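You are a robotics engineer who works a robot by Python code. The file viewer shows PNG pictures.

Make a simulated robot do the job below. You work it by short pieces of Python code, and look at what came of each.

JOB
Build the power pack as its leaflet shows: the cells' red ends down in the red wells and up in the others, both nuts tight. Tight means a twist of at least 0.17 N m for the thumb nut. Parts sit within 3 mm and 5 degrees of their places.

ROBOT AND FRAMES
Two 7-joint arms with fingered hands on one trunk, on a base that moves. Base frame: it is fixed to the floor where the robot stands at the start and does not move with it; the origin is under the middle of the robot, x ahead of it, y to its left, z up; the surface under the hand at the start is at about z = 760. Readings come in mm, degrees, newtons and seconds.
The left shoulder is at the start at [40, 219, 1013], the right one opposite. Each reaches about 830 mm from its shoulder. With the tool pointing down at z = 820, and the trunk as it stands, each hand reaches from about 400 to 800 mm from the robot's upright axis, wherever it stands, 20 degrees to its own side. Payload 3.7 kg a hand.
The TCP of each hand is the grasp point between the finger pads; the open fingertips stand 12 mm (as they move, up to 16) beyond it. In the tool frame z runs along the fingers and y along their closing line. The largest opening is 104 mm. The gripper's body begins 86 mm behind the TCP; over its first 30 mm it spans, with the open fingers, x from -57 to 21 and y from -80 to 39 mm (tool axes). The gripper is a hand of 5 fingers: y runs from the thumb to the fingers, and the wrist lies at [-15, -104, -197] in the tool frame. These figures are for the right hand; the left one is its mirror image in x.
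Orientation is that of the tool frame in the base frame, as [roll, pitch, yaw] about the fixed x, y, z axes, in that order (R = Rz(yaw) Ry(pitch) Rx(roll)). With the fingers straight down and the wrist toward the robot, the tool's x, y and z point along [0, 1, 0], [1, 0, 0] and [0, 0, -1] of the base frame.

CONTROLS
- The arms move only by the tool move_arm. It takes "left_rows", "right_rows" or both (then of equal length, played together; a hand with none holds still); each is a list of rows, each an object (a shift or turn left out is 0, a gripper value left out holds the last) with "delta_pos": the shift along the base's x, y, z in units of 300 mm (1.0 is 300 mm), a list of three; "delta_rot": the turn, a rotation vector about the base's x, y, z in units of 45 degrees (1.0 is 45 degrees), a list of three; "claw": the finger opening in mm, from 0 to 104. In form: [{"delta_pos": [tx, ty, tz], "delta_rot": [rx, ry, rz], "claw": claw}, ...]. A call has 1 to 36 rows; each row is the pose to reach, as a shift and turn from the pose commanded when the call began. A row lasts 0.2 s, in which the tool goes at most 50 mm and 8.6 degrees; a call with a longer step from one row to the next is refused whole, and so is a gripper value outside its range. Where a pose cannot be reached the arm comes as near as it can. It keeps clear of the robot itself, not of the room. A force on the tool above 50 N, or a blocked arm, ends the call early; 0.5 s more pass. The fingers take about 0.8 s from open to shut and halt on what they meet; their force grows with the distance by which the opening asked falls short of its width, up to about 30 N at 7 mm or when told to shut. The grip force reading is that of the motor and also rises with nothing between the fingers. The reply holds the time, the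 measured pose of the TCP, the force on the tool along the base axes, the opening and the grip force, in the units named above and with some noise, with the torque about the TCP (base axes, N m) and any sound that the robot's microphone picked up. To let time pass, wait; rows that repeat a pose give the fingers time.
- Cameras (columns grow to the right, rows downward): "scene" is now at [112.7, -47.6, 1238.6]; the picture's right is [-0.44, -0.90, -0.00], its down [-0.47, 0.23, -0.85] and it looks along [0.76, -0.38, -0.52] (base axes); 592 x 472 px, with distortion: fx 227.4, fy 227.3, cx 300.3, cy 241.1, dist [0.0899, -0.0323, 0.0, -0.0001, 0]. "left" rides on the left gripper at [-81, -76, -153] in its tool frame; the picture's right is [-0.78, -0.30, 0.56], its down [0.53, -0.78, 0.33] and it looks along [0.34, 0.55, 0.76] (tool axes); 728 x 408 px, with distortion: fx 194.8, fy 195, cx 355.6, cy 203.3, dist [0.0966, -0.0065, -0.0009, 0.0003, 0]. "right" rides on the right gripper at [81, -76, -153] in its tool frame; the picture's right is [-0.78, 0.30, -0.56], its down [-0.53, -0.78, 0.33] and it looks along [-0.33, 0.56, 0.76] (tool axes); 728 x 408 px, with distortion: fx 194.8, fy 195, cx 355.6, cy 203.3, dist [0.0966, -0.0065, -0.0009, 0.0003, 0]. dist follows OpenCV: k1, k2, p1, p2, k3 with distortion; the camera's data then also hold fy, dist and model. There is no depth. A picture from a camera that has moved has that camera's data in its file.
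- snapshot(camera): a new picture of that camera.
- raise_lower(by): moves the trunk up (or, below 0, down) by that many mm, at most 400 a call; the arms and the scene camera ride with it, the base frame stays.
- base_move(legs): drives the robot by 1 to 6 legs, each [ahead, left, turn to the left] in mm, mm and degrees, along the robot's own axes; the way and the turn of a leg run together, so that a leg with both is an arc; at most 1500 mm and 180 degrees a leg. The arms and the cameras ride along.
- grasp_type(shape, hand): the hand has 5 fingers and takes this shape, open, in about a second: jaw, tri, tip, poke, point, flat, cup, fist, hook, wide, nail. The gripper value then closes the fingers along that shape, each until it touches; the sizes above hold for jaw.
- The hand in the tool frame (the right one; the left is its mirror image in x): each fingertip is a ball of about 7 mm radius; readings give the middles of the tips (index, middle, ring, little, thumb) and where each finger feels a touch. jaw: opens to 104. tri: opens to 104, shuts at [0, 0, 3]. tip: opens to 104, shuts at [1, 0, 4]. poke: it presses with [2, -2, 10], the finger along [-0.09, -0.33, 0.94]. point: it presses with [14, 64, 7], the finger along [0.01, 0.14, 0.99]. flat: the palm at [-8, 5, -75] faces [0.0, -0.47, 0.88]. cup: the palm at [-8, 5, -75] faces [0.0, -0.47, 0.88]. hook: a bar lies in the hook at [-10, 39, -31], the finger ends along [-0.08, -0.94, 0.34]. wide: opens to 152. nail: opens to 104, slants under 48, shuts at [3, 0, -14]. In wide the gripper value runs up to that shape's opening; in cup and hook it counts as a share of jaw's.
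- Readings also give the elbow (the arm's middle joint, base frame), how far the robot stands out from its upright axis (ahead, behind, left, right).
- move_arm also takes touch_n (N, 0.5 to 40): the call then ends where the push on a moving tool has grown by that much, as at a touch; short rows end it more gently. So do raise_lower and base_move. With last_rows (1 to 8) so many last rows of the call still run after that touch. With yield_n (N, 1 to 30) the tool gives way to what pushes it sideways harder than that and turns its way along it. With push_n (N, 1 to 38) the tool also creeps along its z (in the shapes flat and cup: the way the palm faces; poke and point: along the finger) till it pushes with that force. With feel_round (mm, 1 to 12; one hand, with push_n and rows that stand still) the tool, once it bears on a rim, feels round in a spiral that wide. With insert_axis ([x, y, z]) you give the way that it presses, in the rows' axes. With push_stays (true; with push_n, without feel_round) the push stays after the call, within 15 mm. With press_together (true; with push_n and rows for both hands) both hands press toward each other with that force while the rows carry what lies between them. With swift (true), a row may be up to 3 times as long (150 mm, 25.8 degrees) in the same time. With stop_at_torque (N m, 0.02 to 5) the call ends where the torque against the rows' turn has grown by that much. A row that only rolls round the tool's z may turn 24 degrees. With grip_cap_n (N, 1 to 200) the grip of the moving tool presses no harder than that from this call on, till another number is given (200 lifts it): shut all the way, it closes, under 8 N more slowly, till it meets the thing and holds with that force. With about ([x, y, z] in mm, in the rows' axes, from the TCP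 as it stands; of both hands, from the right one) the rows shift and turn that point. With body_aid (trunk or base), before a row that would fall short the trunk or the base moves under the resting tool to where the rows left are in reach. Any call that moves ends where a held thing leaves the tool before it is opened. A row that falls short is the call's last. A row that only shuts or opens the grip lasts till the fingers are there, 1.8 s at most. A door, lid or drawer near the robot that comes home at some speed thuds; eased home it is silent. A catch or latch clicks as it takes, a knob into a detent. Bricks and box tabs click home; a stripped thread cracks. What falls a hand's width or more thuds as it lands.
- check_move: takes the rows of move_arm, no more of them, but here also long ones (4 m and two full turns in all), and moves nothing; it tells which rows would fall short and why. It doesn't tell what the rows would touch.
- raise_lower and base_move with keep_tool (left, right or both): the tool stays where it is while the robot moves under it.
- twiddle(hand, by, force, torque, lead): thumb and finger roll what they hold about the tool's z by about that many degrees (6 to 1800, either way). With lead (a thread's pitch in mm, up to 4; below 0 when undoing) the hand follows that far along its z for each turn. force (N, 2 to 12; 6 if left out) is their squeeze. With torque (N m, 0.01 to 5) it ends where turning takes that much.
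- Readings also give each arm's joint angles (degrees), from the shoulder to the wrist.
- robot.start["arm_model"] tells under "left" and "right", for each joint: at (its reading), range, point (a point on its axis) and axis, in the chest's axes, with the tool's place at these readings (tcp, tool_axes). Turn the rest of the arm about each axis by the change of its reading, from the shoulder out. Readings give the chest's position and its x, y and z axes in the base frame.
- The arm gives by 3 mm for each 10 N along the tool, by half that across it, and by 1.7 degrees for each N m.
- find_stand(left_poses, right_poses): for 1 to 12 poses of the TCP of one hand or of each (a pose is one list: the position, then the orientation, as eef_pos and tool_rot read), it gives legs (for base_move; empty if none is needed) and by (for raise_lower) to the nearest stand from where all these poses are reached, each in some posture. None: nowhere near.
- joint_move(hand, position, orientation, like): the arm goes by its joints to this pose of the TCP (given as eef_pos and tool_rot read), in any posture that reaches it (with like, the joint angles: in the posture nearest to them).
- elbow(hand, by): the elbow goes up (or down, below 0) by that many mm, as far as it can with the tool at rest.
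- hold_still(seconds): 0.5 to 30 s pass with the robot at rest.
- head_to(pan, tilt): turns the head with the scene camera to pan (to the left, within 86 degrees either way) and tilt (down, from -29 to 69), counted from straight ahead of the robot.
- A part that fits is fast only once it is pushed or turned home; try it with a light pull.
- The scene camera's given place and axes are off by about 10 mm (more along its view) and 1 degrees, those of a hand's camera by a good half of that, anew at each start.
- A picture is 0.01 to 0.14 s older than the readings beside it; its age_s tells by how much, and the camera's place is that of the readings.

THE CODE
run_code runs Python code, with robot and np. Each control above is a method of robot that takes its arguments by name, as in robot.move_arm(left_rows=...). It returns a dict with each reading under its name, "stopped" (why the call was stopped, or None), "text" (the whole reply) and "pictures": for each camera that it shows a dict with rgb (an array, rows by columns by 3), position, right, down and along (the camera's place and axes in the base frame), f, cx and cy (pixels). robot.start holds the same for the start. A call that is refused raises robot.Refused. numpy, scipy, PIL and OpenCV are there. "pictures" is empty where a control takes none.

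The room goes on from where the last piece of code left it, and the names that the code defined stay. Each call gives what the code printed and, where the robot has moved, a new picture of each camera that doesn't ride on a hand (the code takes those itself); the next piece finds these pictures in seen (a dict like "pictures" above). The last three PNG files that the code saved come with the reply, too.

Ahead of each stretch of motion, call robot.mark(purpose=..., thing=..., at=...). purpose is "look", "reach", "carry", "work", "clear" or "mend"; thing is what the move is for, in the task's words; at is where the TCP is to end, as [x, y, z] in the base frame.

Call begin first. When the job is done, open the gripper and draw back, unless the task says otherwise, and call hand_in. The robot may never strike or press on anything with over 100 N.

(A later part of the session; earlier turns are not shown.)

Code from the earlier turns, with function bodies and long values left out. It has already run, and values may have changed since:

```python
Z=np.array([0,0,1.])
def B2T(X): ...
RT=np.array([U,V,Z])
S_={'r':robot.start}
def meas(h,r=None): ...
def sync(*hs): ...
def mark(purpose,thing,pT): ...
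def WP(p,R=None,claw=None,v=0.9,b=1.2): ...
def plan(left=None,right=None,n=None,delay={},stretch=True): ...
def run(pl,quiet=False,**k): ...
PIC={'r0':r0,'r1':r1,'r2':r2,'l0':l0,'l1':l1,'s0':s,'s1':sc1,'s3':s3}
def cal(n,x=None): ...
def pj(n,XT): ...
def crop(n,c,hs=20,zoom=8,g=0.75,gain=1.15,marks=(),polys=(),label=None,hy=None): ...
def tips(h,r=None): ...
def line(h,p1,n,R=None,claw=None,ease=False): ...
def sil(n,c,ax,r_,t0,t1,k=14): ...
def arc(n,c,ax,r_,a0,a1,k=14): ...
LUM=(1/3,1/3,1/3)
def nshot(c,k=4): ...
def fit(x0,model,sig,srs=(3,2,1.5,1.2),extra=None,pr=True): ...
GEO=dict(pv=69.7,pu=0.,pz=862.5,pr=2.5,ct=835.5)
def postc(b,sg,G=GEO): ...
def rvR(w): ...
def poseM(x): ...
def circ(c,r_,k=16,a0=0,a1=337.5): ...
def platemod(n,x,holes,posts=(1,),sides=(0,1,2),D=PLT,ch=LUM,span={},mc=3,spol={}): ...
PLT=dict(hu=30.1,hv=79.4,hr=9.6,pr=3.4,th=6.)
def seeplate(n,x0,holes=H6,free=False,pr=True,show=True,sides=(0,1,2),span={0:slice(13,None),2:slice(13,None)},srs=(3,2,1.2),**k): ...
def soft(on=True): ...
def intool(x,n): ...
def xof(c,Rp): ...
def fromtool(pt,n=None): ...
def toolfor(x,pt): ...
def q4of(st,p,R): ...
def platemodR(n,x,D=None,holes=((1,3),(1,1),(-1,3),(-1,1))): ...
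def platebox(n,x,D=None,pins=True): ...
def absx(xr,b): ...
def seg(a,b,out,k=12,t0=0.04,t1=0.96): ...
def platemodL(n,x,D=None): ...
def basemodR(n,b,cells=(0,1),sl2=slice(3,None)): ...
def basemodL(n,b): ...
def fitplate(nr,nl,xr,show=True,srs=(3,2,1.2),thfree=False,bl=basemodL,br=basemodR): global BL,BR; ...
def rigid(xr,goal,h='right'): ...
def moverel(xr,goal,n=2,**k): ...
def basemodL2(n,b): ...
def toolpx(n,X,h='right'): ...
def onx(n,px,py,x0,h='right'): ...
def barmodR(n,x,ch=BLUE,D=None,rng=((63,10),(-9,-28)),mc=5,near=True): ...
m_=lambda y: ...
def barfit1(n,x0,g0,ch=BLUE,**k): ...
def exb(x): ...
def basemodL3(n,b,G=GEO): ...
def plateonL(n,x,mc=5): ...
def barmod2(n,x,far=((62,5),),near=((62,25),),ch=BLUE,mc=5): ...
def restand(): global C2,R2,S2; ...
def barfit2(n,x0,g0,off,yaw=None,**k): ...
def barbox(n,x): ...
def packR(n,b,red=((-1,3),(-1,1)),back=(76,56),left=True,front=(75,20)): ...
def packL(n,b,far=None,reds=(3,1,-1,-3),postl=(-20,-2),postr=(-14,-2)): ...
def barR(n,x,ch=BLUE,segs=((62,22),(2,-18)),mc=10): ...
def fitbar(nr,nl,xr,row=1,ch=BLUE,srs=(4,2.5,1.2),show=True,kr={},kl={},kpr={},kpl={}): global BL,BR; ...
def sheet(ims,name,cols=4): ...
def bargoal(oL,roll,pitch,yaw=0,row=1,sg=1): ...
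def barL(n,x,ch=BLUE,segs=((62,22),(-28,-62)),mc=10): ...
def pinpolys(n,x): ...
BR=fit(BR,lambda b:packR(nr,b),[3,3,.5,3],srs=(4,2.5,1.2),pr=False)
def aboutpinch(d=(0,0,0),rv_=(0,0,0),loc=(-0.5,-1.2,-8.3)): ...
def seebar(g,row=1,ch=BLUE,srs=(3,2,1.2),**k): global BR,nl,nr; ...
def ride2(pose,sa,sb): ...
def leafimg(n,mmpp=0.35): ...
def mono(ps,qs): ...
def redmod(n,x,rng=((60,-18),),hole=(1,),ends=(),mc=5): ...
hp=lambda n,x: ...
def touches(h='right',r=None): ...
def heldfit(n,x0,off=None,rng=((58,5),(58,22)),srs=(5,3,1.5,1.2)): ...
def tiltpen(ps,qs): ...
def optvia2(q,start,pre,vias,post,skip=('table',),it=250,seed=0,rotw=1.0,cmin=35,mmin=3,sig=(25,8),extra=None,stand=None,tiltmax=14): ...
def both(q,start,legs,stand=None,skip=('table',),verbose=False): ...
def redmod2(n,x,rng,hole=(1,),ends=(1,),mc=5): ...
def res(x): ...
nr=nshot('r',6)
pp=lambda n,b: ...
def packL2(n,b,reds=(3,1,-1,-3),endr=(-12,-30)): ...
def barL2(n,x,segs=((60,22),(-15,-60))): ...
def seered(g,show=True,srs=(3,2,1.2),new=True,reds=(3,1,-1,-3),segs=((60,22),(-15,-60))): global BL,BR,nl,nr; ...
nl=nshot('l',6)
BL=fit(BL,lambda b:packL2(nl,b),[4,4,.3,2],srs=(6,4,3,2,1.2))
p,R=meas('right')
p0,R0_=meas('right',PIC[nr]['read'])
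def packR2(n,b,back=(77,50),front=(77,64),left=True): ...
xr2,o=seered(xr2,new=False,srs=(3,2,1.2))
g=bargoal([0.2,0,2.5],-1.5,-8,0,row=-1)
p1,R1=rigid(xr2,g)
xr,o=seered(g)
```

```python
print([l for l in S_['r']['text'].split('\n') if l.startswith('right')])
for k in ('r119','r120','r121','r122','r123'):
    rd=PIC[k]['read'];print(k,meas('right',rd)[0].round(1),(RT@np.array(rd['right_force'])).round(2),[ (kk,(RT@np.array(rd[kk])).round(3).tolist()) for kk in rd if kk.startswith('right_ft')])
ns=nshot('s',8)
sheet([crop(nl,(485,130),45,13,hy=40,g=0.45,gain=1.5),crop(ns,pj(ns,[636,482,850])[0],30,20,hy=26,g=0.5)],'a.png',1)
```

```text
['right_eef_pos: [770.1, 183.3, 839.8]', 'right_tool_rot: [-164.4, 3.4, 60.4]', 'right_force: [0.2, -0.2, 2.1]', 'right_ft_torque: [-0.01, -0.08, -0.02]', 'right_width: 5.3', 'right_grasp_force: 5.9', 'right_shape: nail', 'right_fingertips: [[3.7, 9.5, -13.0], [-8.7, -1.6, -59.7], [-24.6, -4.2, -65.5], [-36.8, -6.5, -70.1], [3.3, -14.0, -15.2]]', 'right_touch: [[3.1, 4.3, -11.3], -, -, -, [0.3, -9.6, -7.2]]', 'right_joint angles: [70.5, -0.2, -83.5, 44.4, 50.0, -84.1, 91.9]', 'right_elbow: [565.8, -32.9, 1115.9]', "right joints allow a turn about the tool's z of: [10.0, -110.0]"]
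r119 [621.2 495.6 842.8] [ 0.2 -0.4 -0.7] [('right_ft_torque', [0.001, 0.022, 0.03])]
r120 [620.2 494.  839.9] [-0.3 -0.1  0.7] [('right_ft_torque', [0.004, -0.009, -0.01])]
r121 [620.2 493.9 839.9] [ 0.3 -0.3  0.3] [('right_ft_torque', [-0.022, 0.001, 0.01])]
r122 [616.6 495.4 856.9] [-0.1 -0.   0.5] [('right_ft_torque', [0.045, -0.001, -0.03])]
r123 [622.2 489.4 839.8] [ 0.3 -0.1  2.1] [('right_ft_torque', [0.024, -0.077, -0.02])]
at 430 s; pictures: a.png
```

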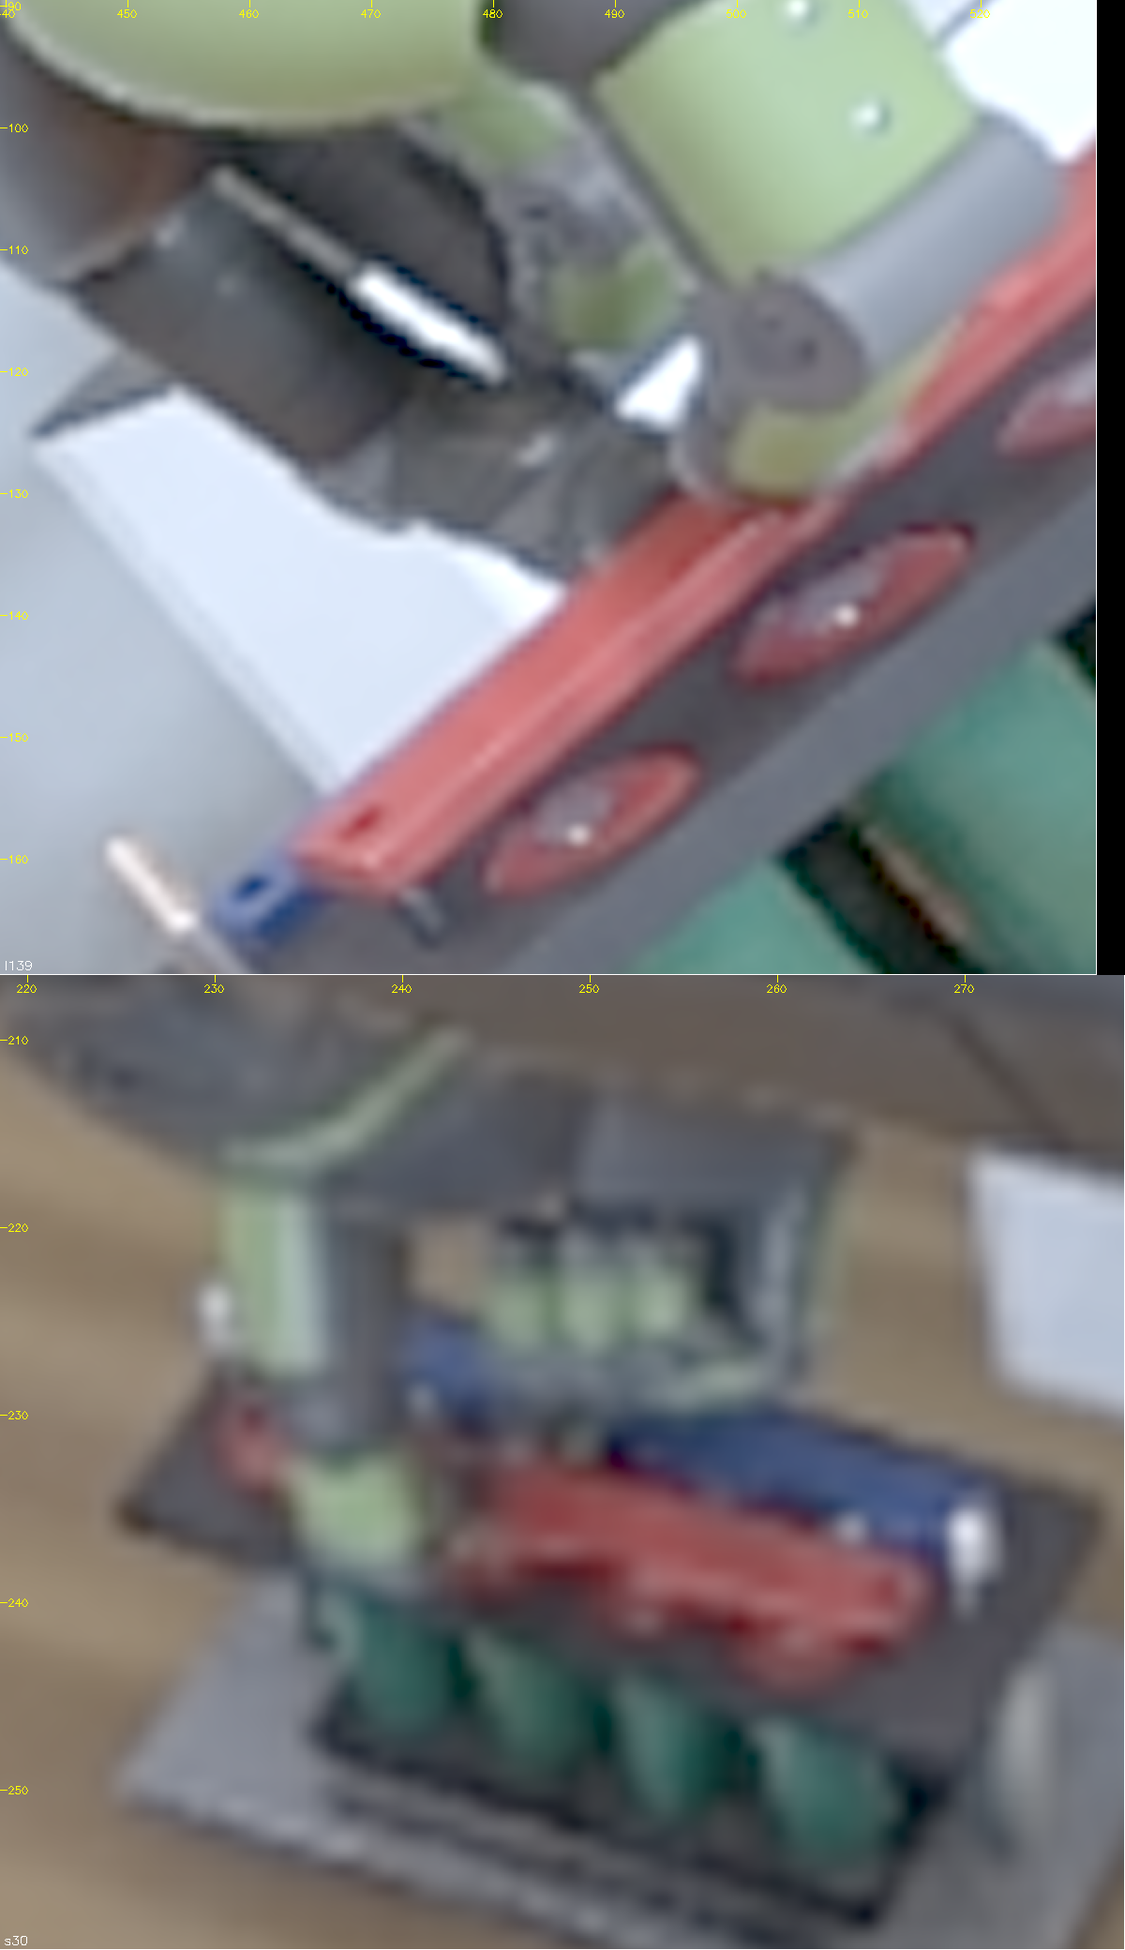

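```python
g=bargoal([0.3,0,2.0],4.6,-10,0,row=-1,sg=-1);print(g)
sync('right');p1,R1=rigid(xr,g);print(p1)
r=run(line('right',p1,2,R1,ease=True));print(touches())
xr,o=seered(g)
```

```text
[-15.2  -0.5 851.7  -0.8   4.7 -10. ]
[621.9 490.8 841.4]
t 431.5 chest [ 141.3  141.9 1218.3] hd 39.9 ['right_touch: [[3.2, 3.6, -11.5], -, -, -, [0.8, -8.4, -7.3]]', "right joints allow a turn about the tool's z of: [20.0, -110.0]"]
  right [621.7 491.7 841.5] err [-0.2  0.9  0.1] [-0.1 -0.3 -0.2] F [0.2 1.2 1. ] w 5.8 g 6.1 | q [69, 6, -82, 54, 49, -81, 96] phi 76 clr 29 pack15
[array([  3.2,   3.6, -11.5]), array([ 0.8, -8.4, -7.3])]
rel [-16.11, -1.02, 850.58, -1.83, 3.2, -11.71] BR [637.7 482.8  -0.2   0.2] BL [637.9 479.3  -0.2  -2.8]
 hole-pin L [0.71, -0.94, 8.71] R [-1.66, -0.74, 2.41]
at 432 s; pictures: scene, a.png
```

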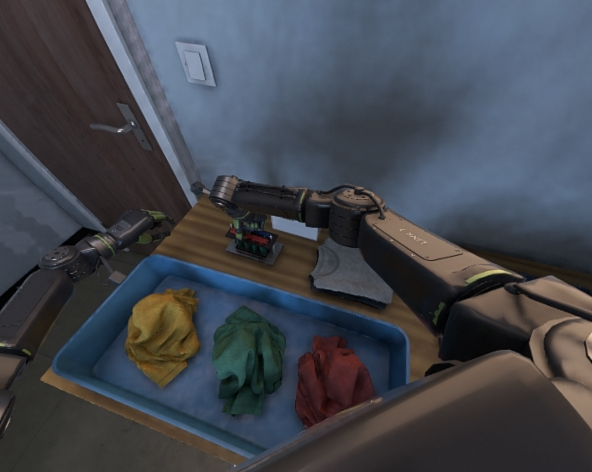

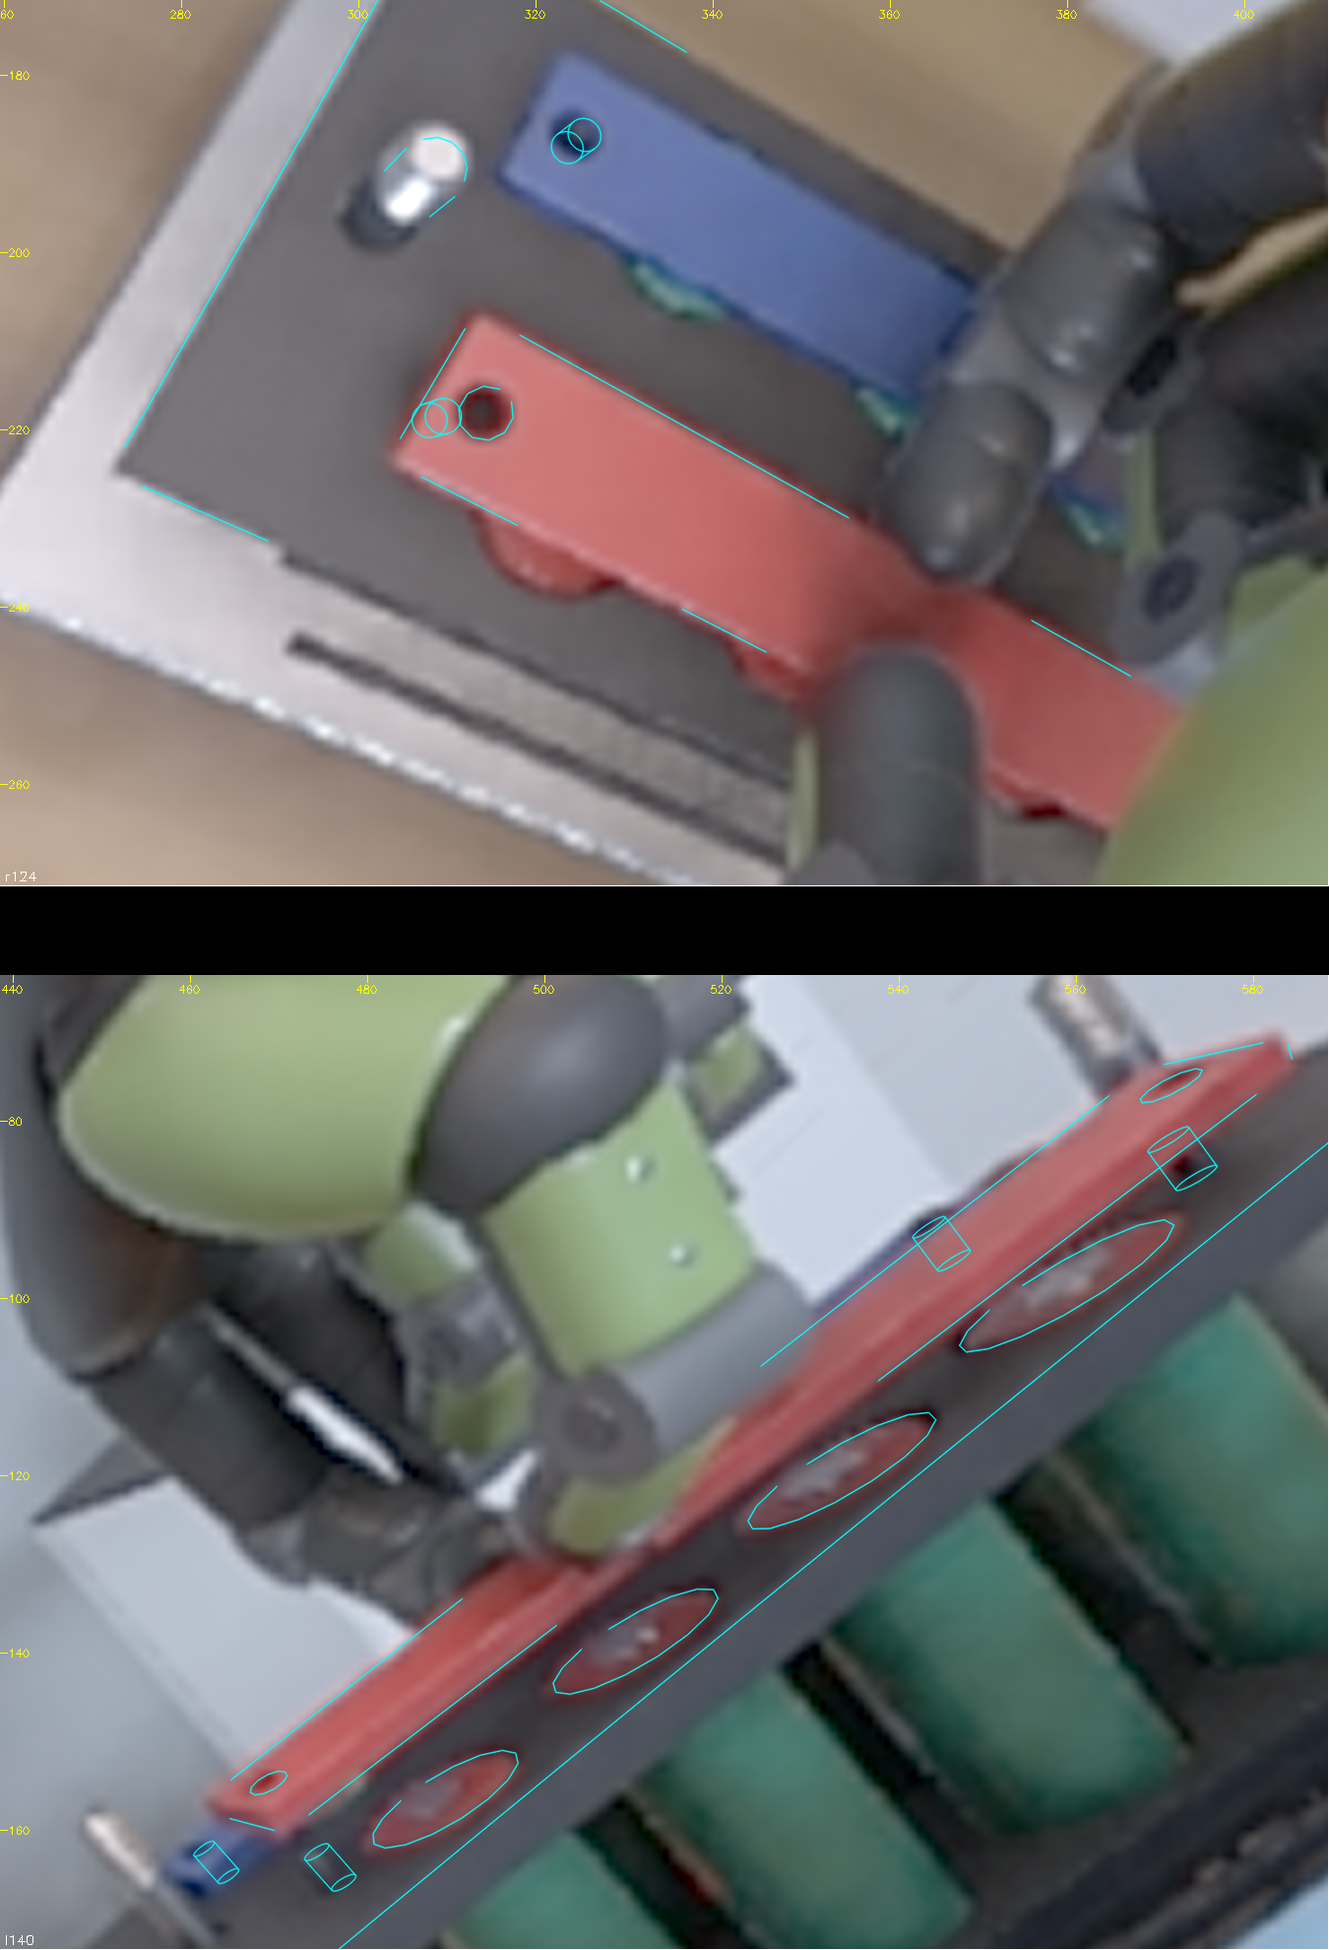

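```python
print(RT@np.array(S_['r']['right_ft_torque']))
n='l138';tp=tips('right',PIC[n]['read']);p,R=meas('right',PIC[n]['read'])
grid=[pj(n,[p+R@np.array([3,y,z]) for y in range(0,70,5)]) for z in (-10,-20,-30,-40)]+[pj(n,[p+R@np.array([3,y,z]) for z in range(-50,0,5)]) for y in (10,20,30,40,50,60)]
n2='r122';grid2=[pj(n2,[p+R@np.array([3,y,z]) for y in range(0,70,5)]) for z in (-10,-20,-30,-40)]+[pj(n2,[p+R@np.array([3,y,z]) for z in range(-50,0,5)]) for y in (10,20,30,40,50,60)]
sheet([crop(n,(485,105),50,11,hy=40,g=0.45,gain=1.5,polys=grid,marks=pj(n,tp)),crop(n2,(385,215),50,11,hy=40,g=0.45,gain=1.5,polys=grid2,marks=pj(n2,tp))],'a.png',1)
print(B2T(cal(n)['position']))
```

```text
[-0. -0.  0.]
[366.  638.6 945. ]
at 432 s; pictures: a.png
```

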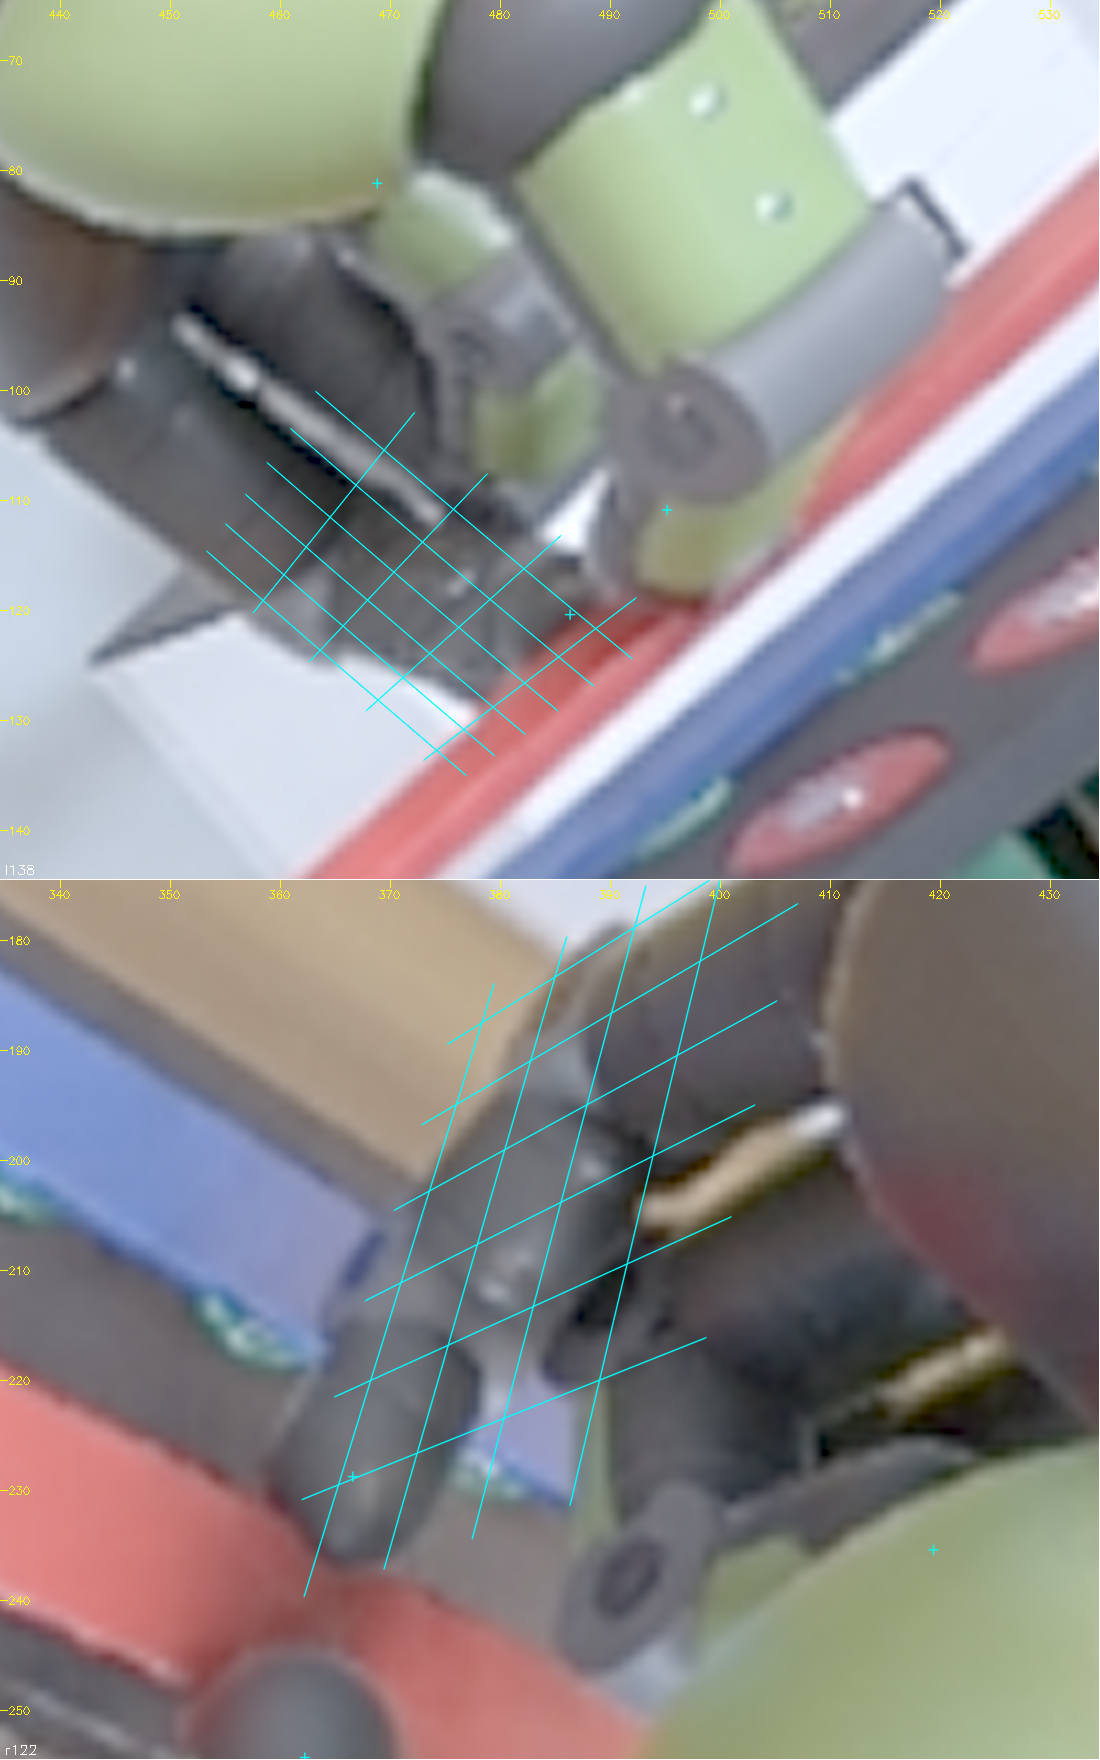

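```python
g=bargoal([0.3,0,2.0],5.6,-11.7,0,row=-1,sg=-1);print(g)
p1,R1=rigid(xr,g);print(p1)
r=run(line('right',p1,2,R1,ease=True));print(touches())
xr,o=seered(g)
```

```text
[-15.3  -0.6 852.6  -1.2   5.7 -11.6]
[622.4 491.4 844. ]
t 432.4 chest [ 141.4  141.7 1218.3] hd 39.9 ['right_touch: [[3.5, 3.8, -10.8], -, -, -, [-0.1, -8.8, -7.6]]', "right joints allow a turn about the tool's z of: [30.0, -110.0]"]
  right [622.7 492.7 844.3] err [0.3 1.3 0.3] [ 0.1  0.1 -0. ] F [-0.5 -0.6  0.1] w 5.8 g 5.9 | q [68, 8, -82, 58, 48, -80, 96] phi 75 clr 29 pack15
[array([  3.5,   3.8, -10.8]), array([-0.1, -8.8, -7.6])]
rel [-15.69, -0.58, 852.07, -1.73, 6.62, -10.9] BR [636.7 483.6  -0.1   1.1] BL [637.9 479.2  -0.2  -2.7]
 hole-pin L [0.37, -0.55, 13.58] R [-0.58, 0.19, 0.53]
at 432 s; pictures: scene, a.png
```

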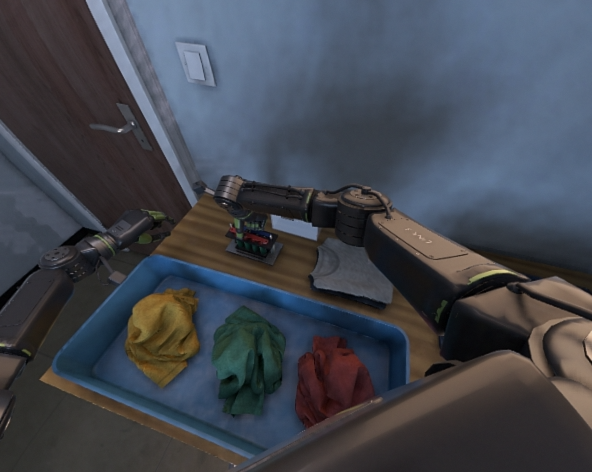

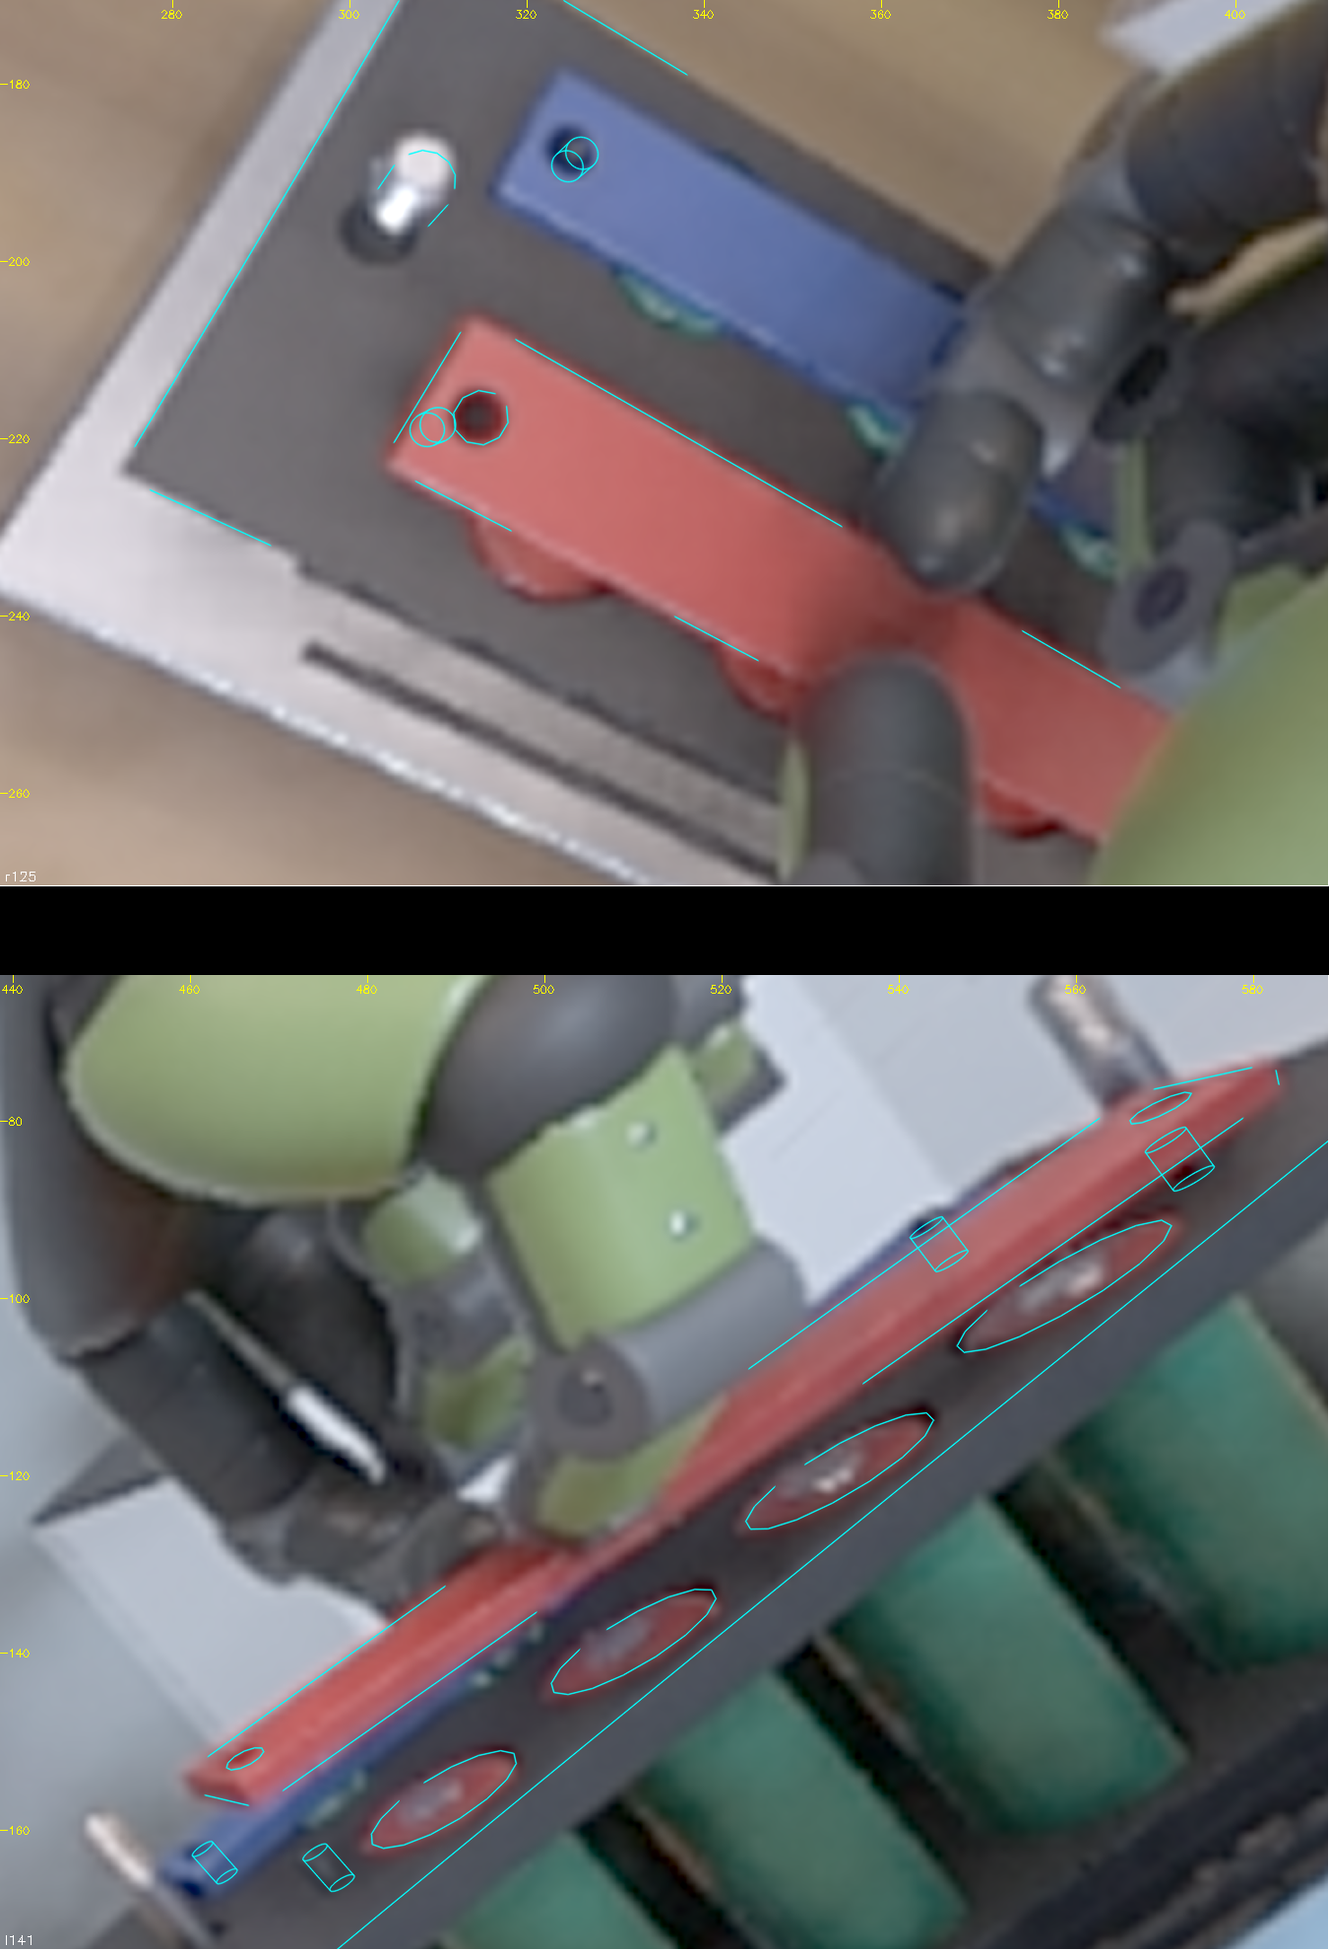

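```python
gs=[bargoal([0.1,0.1,0.6],6.6,-10.9,0,row=-1,sg=-1),bargoal([0.1,0.1,-1.5],7.3,-10.9,0,row=-1,sg=-1),bargoal([0.1,0.1,-4.2],9.3,-10.9,0,row=-1,sg=-1)]
rows=[rigid(xr,g_)+(None,) for g_ in gs];print([a[0] for a in rows])
r=run({'right':rows},touch_n=3);print(touches())
xr,o=seered(gs[-1],reds=(3,1,-1),segs=((60,22),(-15,-32)))
```

```text
[array([622.5, 491.3, 844.2]), array([622.5, 491.2, 843. ]), array([622.5, 491. , 842.7])]
t 433.4 chest [ 141.8  141.4 1218.3] hd 39.9 ['right_touch: [[3.2, 4.9, -11.2], -, -, -, [0.1, -9.1, -6.8]]', "right joints allow a turn about the tool's z of: [30.0, -110.0]"]
  right [622.9 492.8 843.8] err [0.5 1.8 1.1] [-0.1  0.  -0. ] F [-0.2  1.1 -0.3] w 5.8 g 6.1 | q [68, 10, -81, 61, 47, -78, 98] phi 75 clr 27 pack15
[array([  3.2,   4.9, -11.2]), array([ 0.1, -9.1, -6.8])]
rel [-15.36, -0.74, 851.15, -2.0, 7.45, -9.74] BR [637.2 481.4  -0.    0.8] BL [638.  479.   -0.2  -2.6]
 hole-pin L [0.88, -0.77, 13.49] R [-0.57, 0.18, -1.23]
at 433 s; pictures: scene, a.png
```

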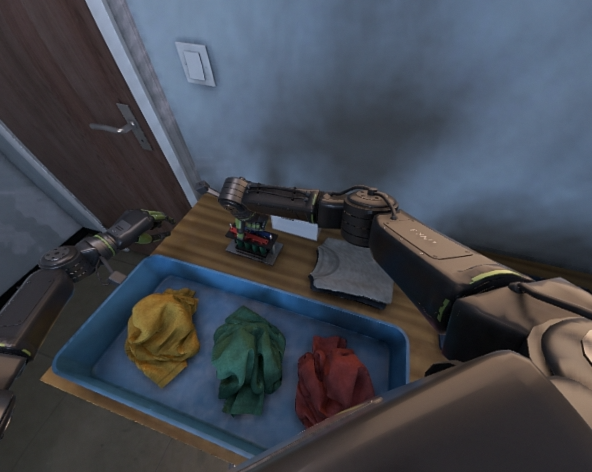

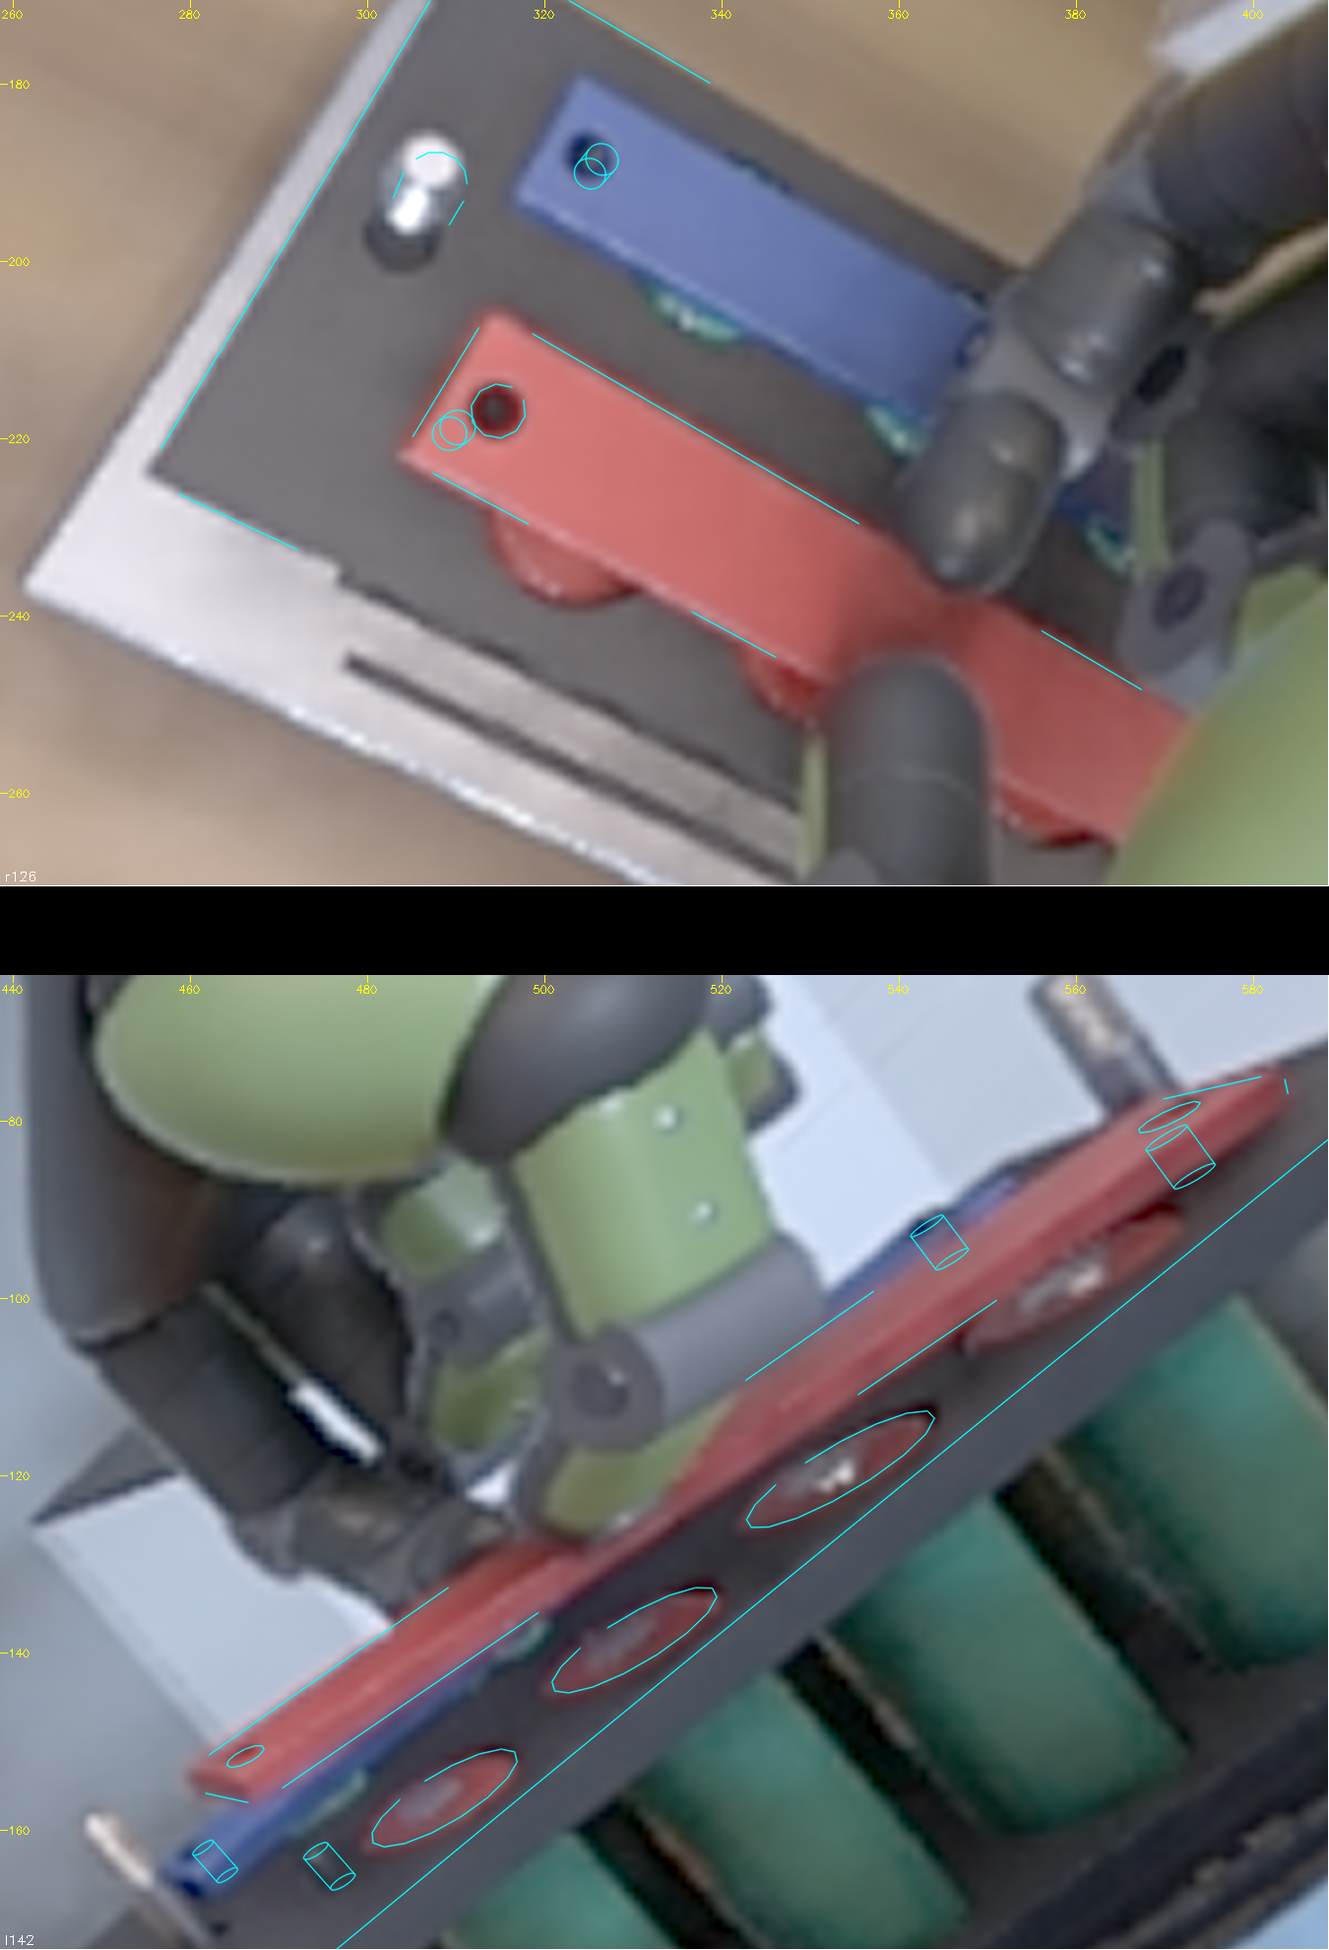

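```python
def rear(n,b):
    c,R=poseM([b[0],b[1],835.5+b[3],b[2],0,0]);T=lambda X:c+np.array(X,float)@R.T
    return [pj(n,T([[-14.9,-57.6,z-0],[-14.9,-57.6+0.01,z]])) [0] for z in (0,2,4,6)]
ims=[crop(n,(570,82),16,22,hy=14,g=0.5,gain=1.4,marks=rear(n,BL) if k else ()) for n in ('l138','l141','l142') for k in (0,1)]
sheet(ims,'a.png',2)
```

```text
at 433 s; pictures: a.png
```

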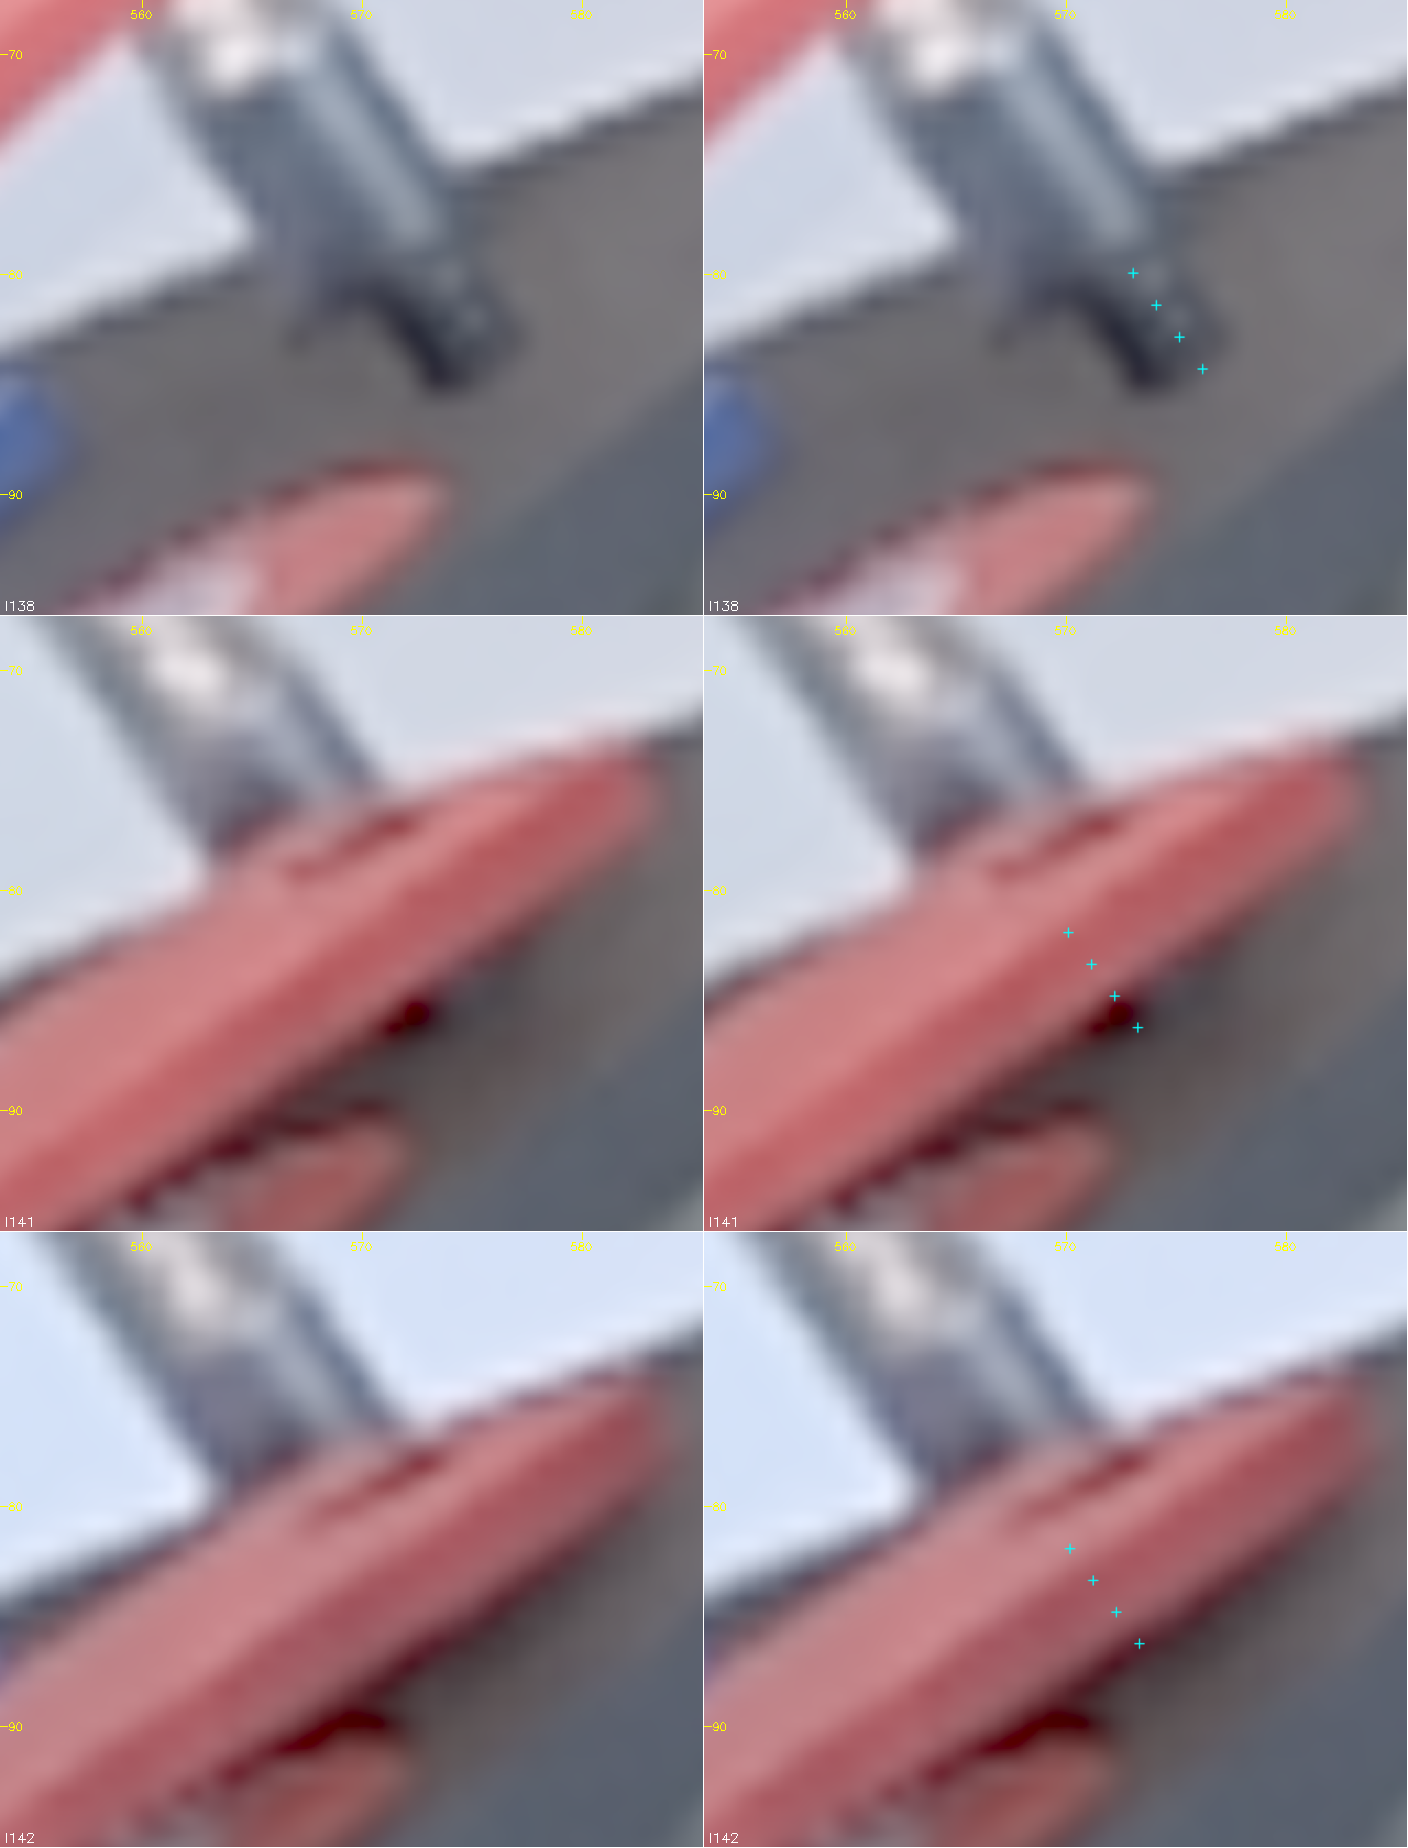

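```python
g=bargoal([0.45,0.45,0.3],6.7,-9.8,0.2,row=-1,sg=-1)
p1,R1=rigid(xr,g);print(p1)
r=run(line('right',p1,2,R1));print(touches())
xr,o=seered(g,reds=(3,1,-1),segs=((60,22),(-15,-32)),show=False)
hb=lambda n,x:[pj(n,poseM(x)[0]+circ([0,-57.6,z],2.3,16,0,360)[0]@poseM(x)[1].T) for z in (0,)]
sheet([crop(n,(570,82),16,22,hy=14,g=0.5,gain=1.4,marks=rear(n,BL) if k else (),polys=hb(n,absx(xr,BL)) if k and n==nl else ()) for n in ('l142',nl) for k in (0,1)],'a.png',2)
```

```text
[622.3 491.3 843.5]
t 434.2 chest [ 141.4  141.8 1218.3] hd 39.9 ['right_touch: [[2.3, 5.4, -11.6], -, -, -, [-0.3, -8.2, -6.6]]', "right joints allow a turn about the tool's z of: [30.0, -110.0]"]
  right [621.8 492.1 841.5] err [-0.5  0.8 -2. ] [-0.2 -0.2 -0.3] F [-1.3 -0.7 -1. ] w 5.7 g 6.5 | q [68, 10, -81, 60, 47, -78, 97] phi 75 clr 27 pack15
[array([  2.3,   5.4, -11.6]), array([-0.3, -8.2, -6.6])]
rel [-15.42, -0.68, 850.37, -1.64, 6.66, -8.81] BR [637.2 482.6  -0.    0.4] BL [638.3 478.7  -0.1  -2.7]
 hole-pin L [0.66, -0.66, 11.93] R [-0.58, 0.11, -1.26]
at 434 s; pictures: scene, a.png
```

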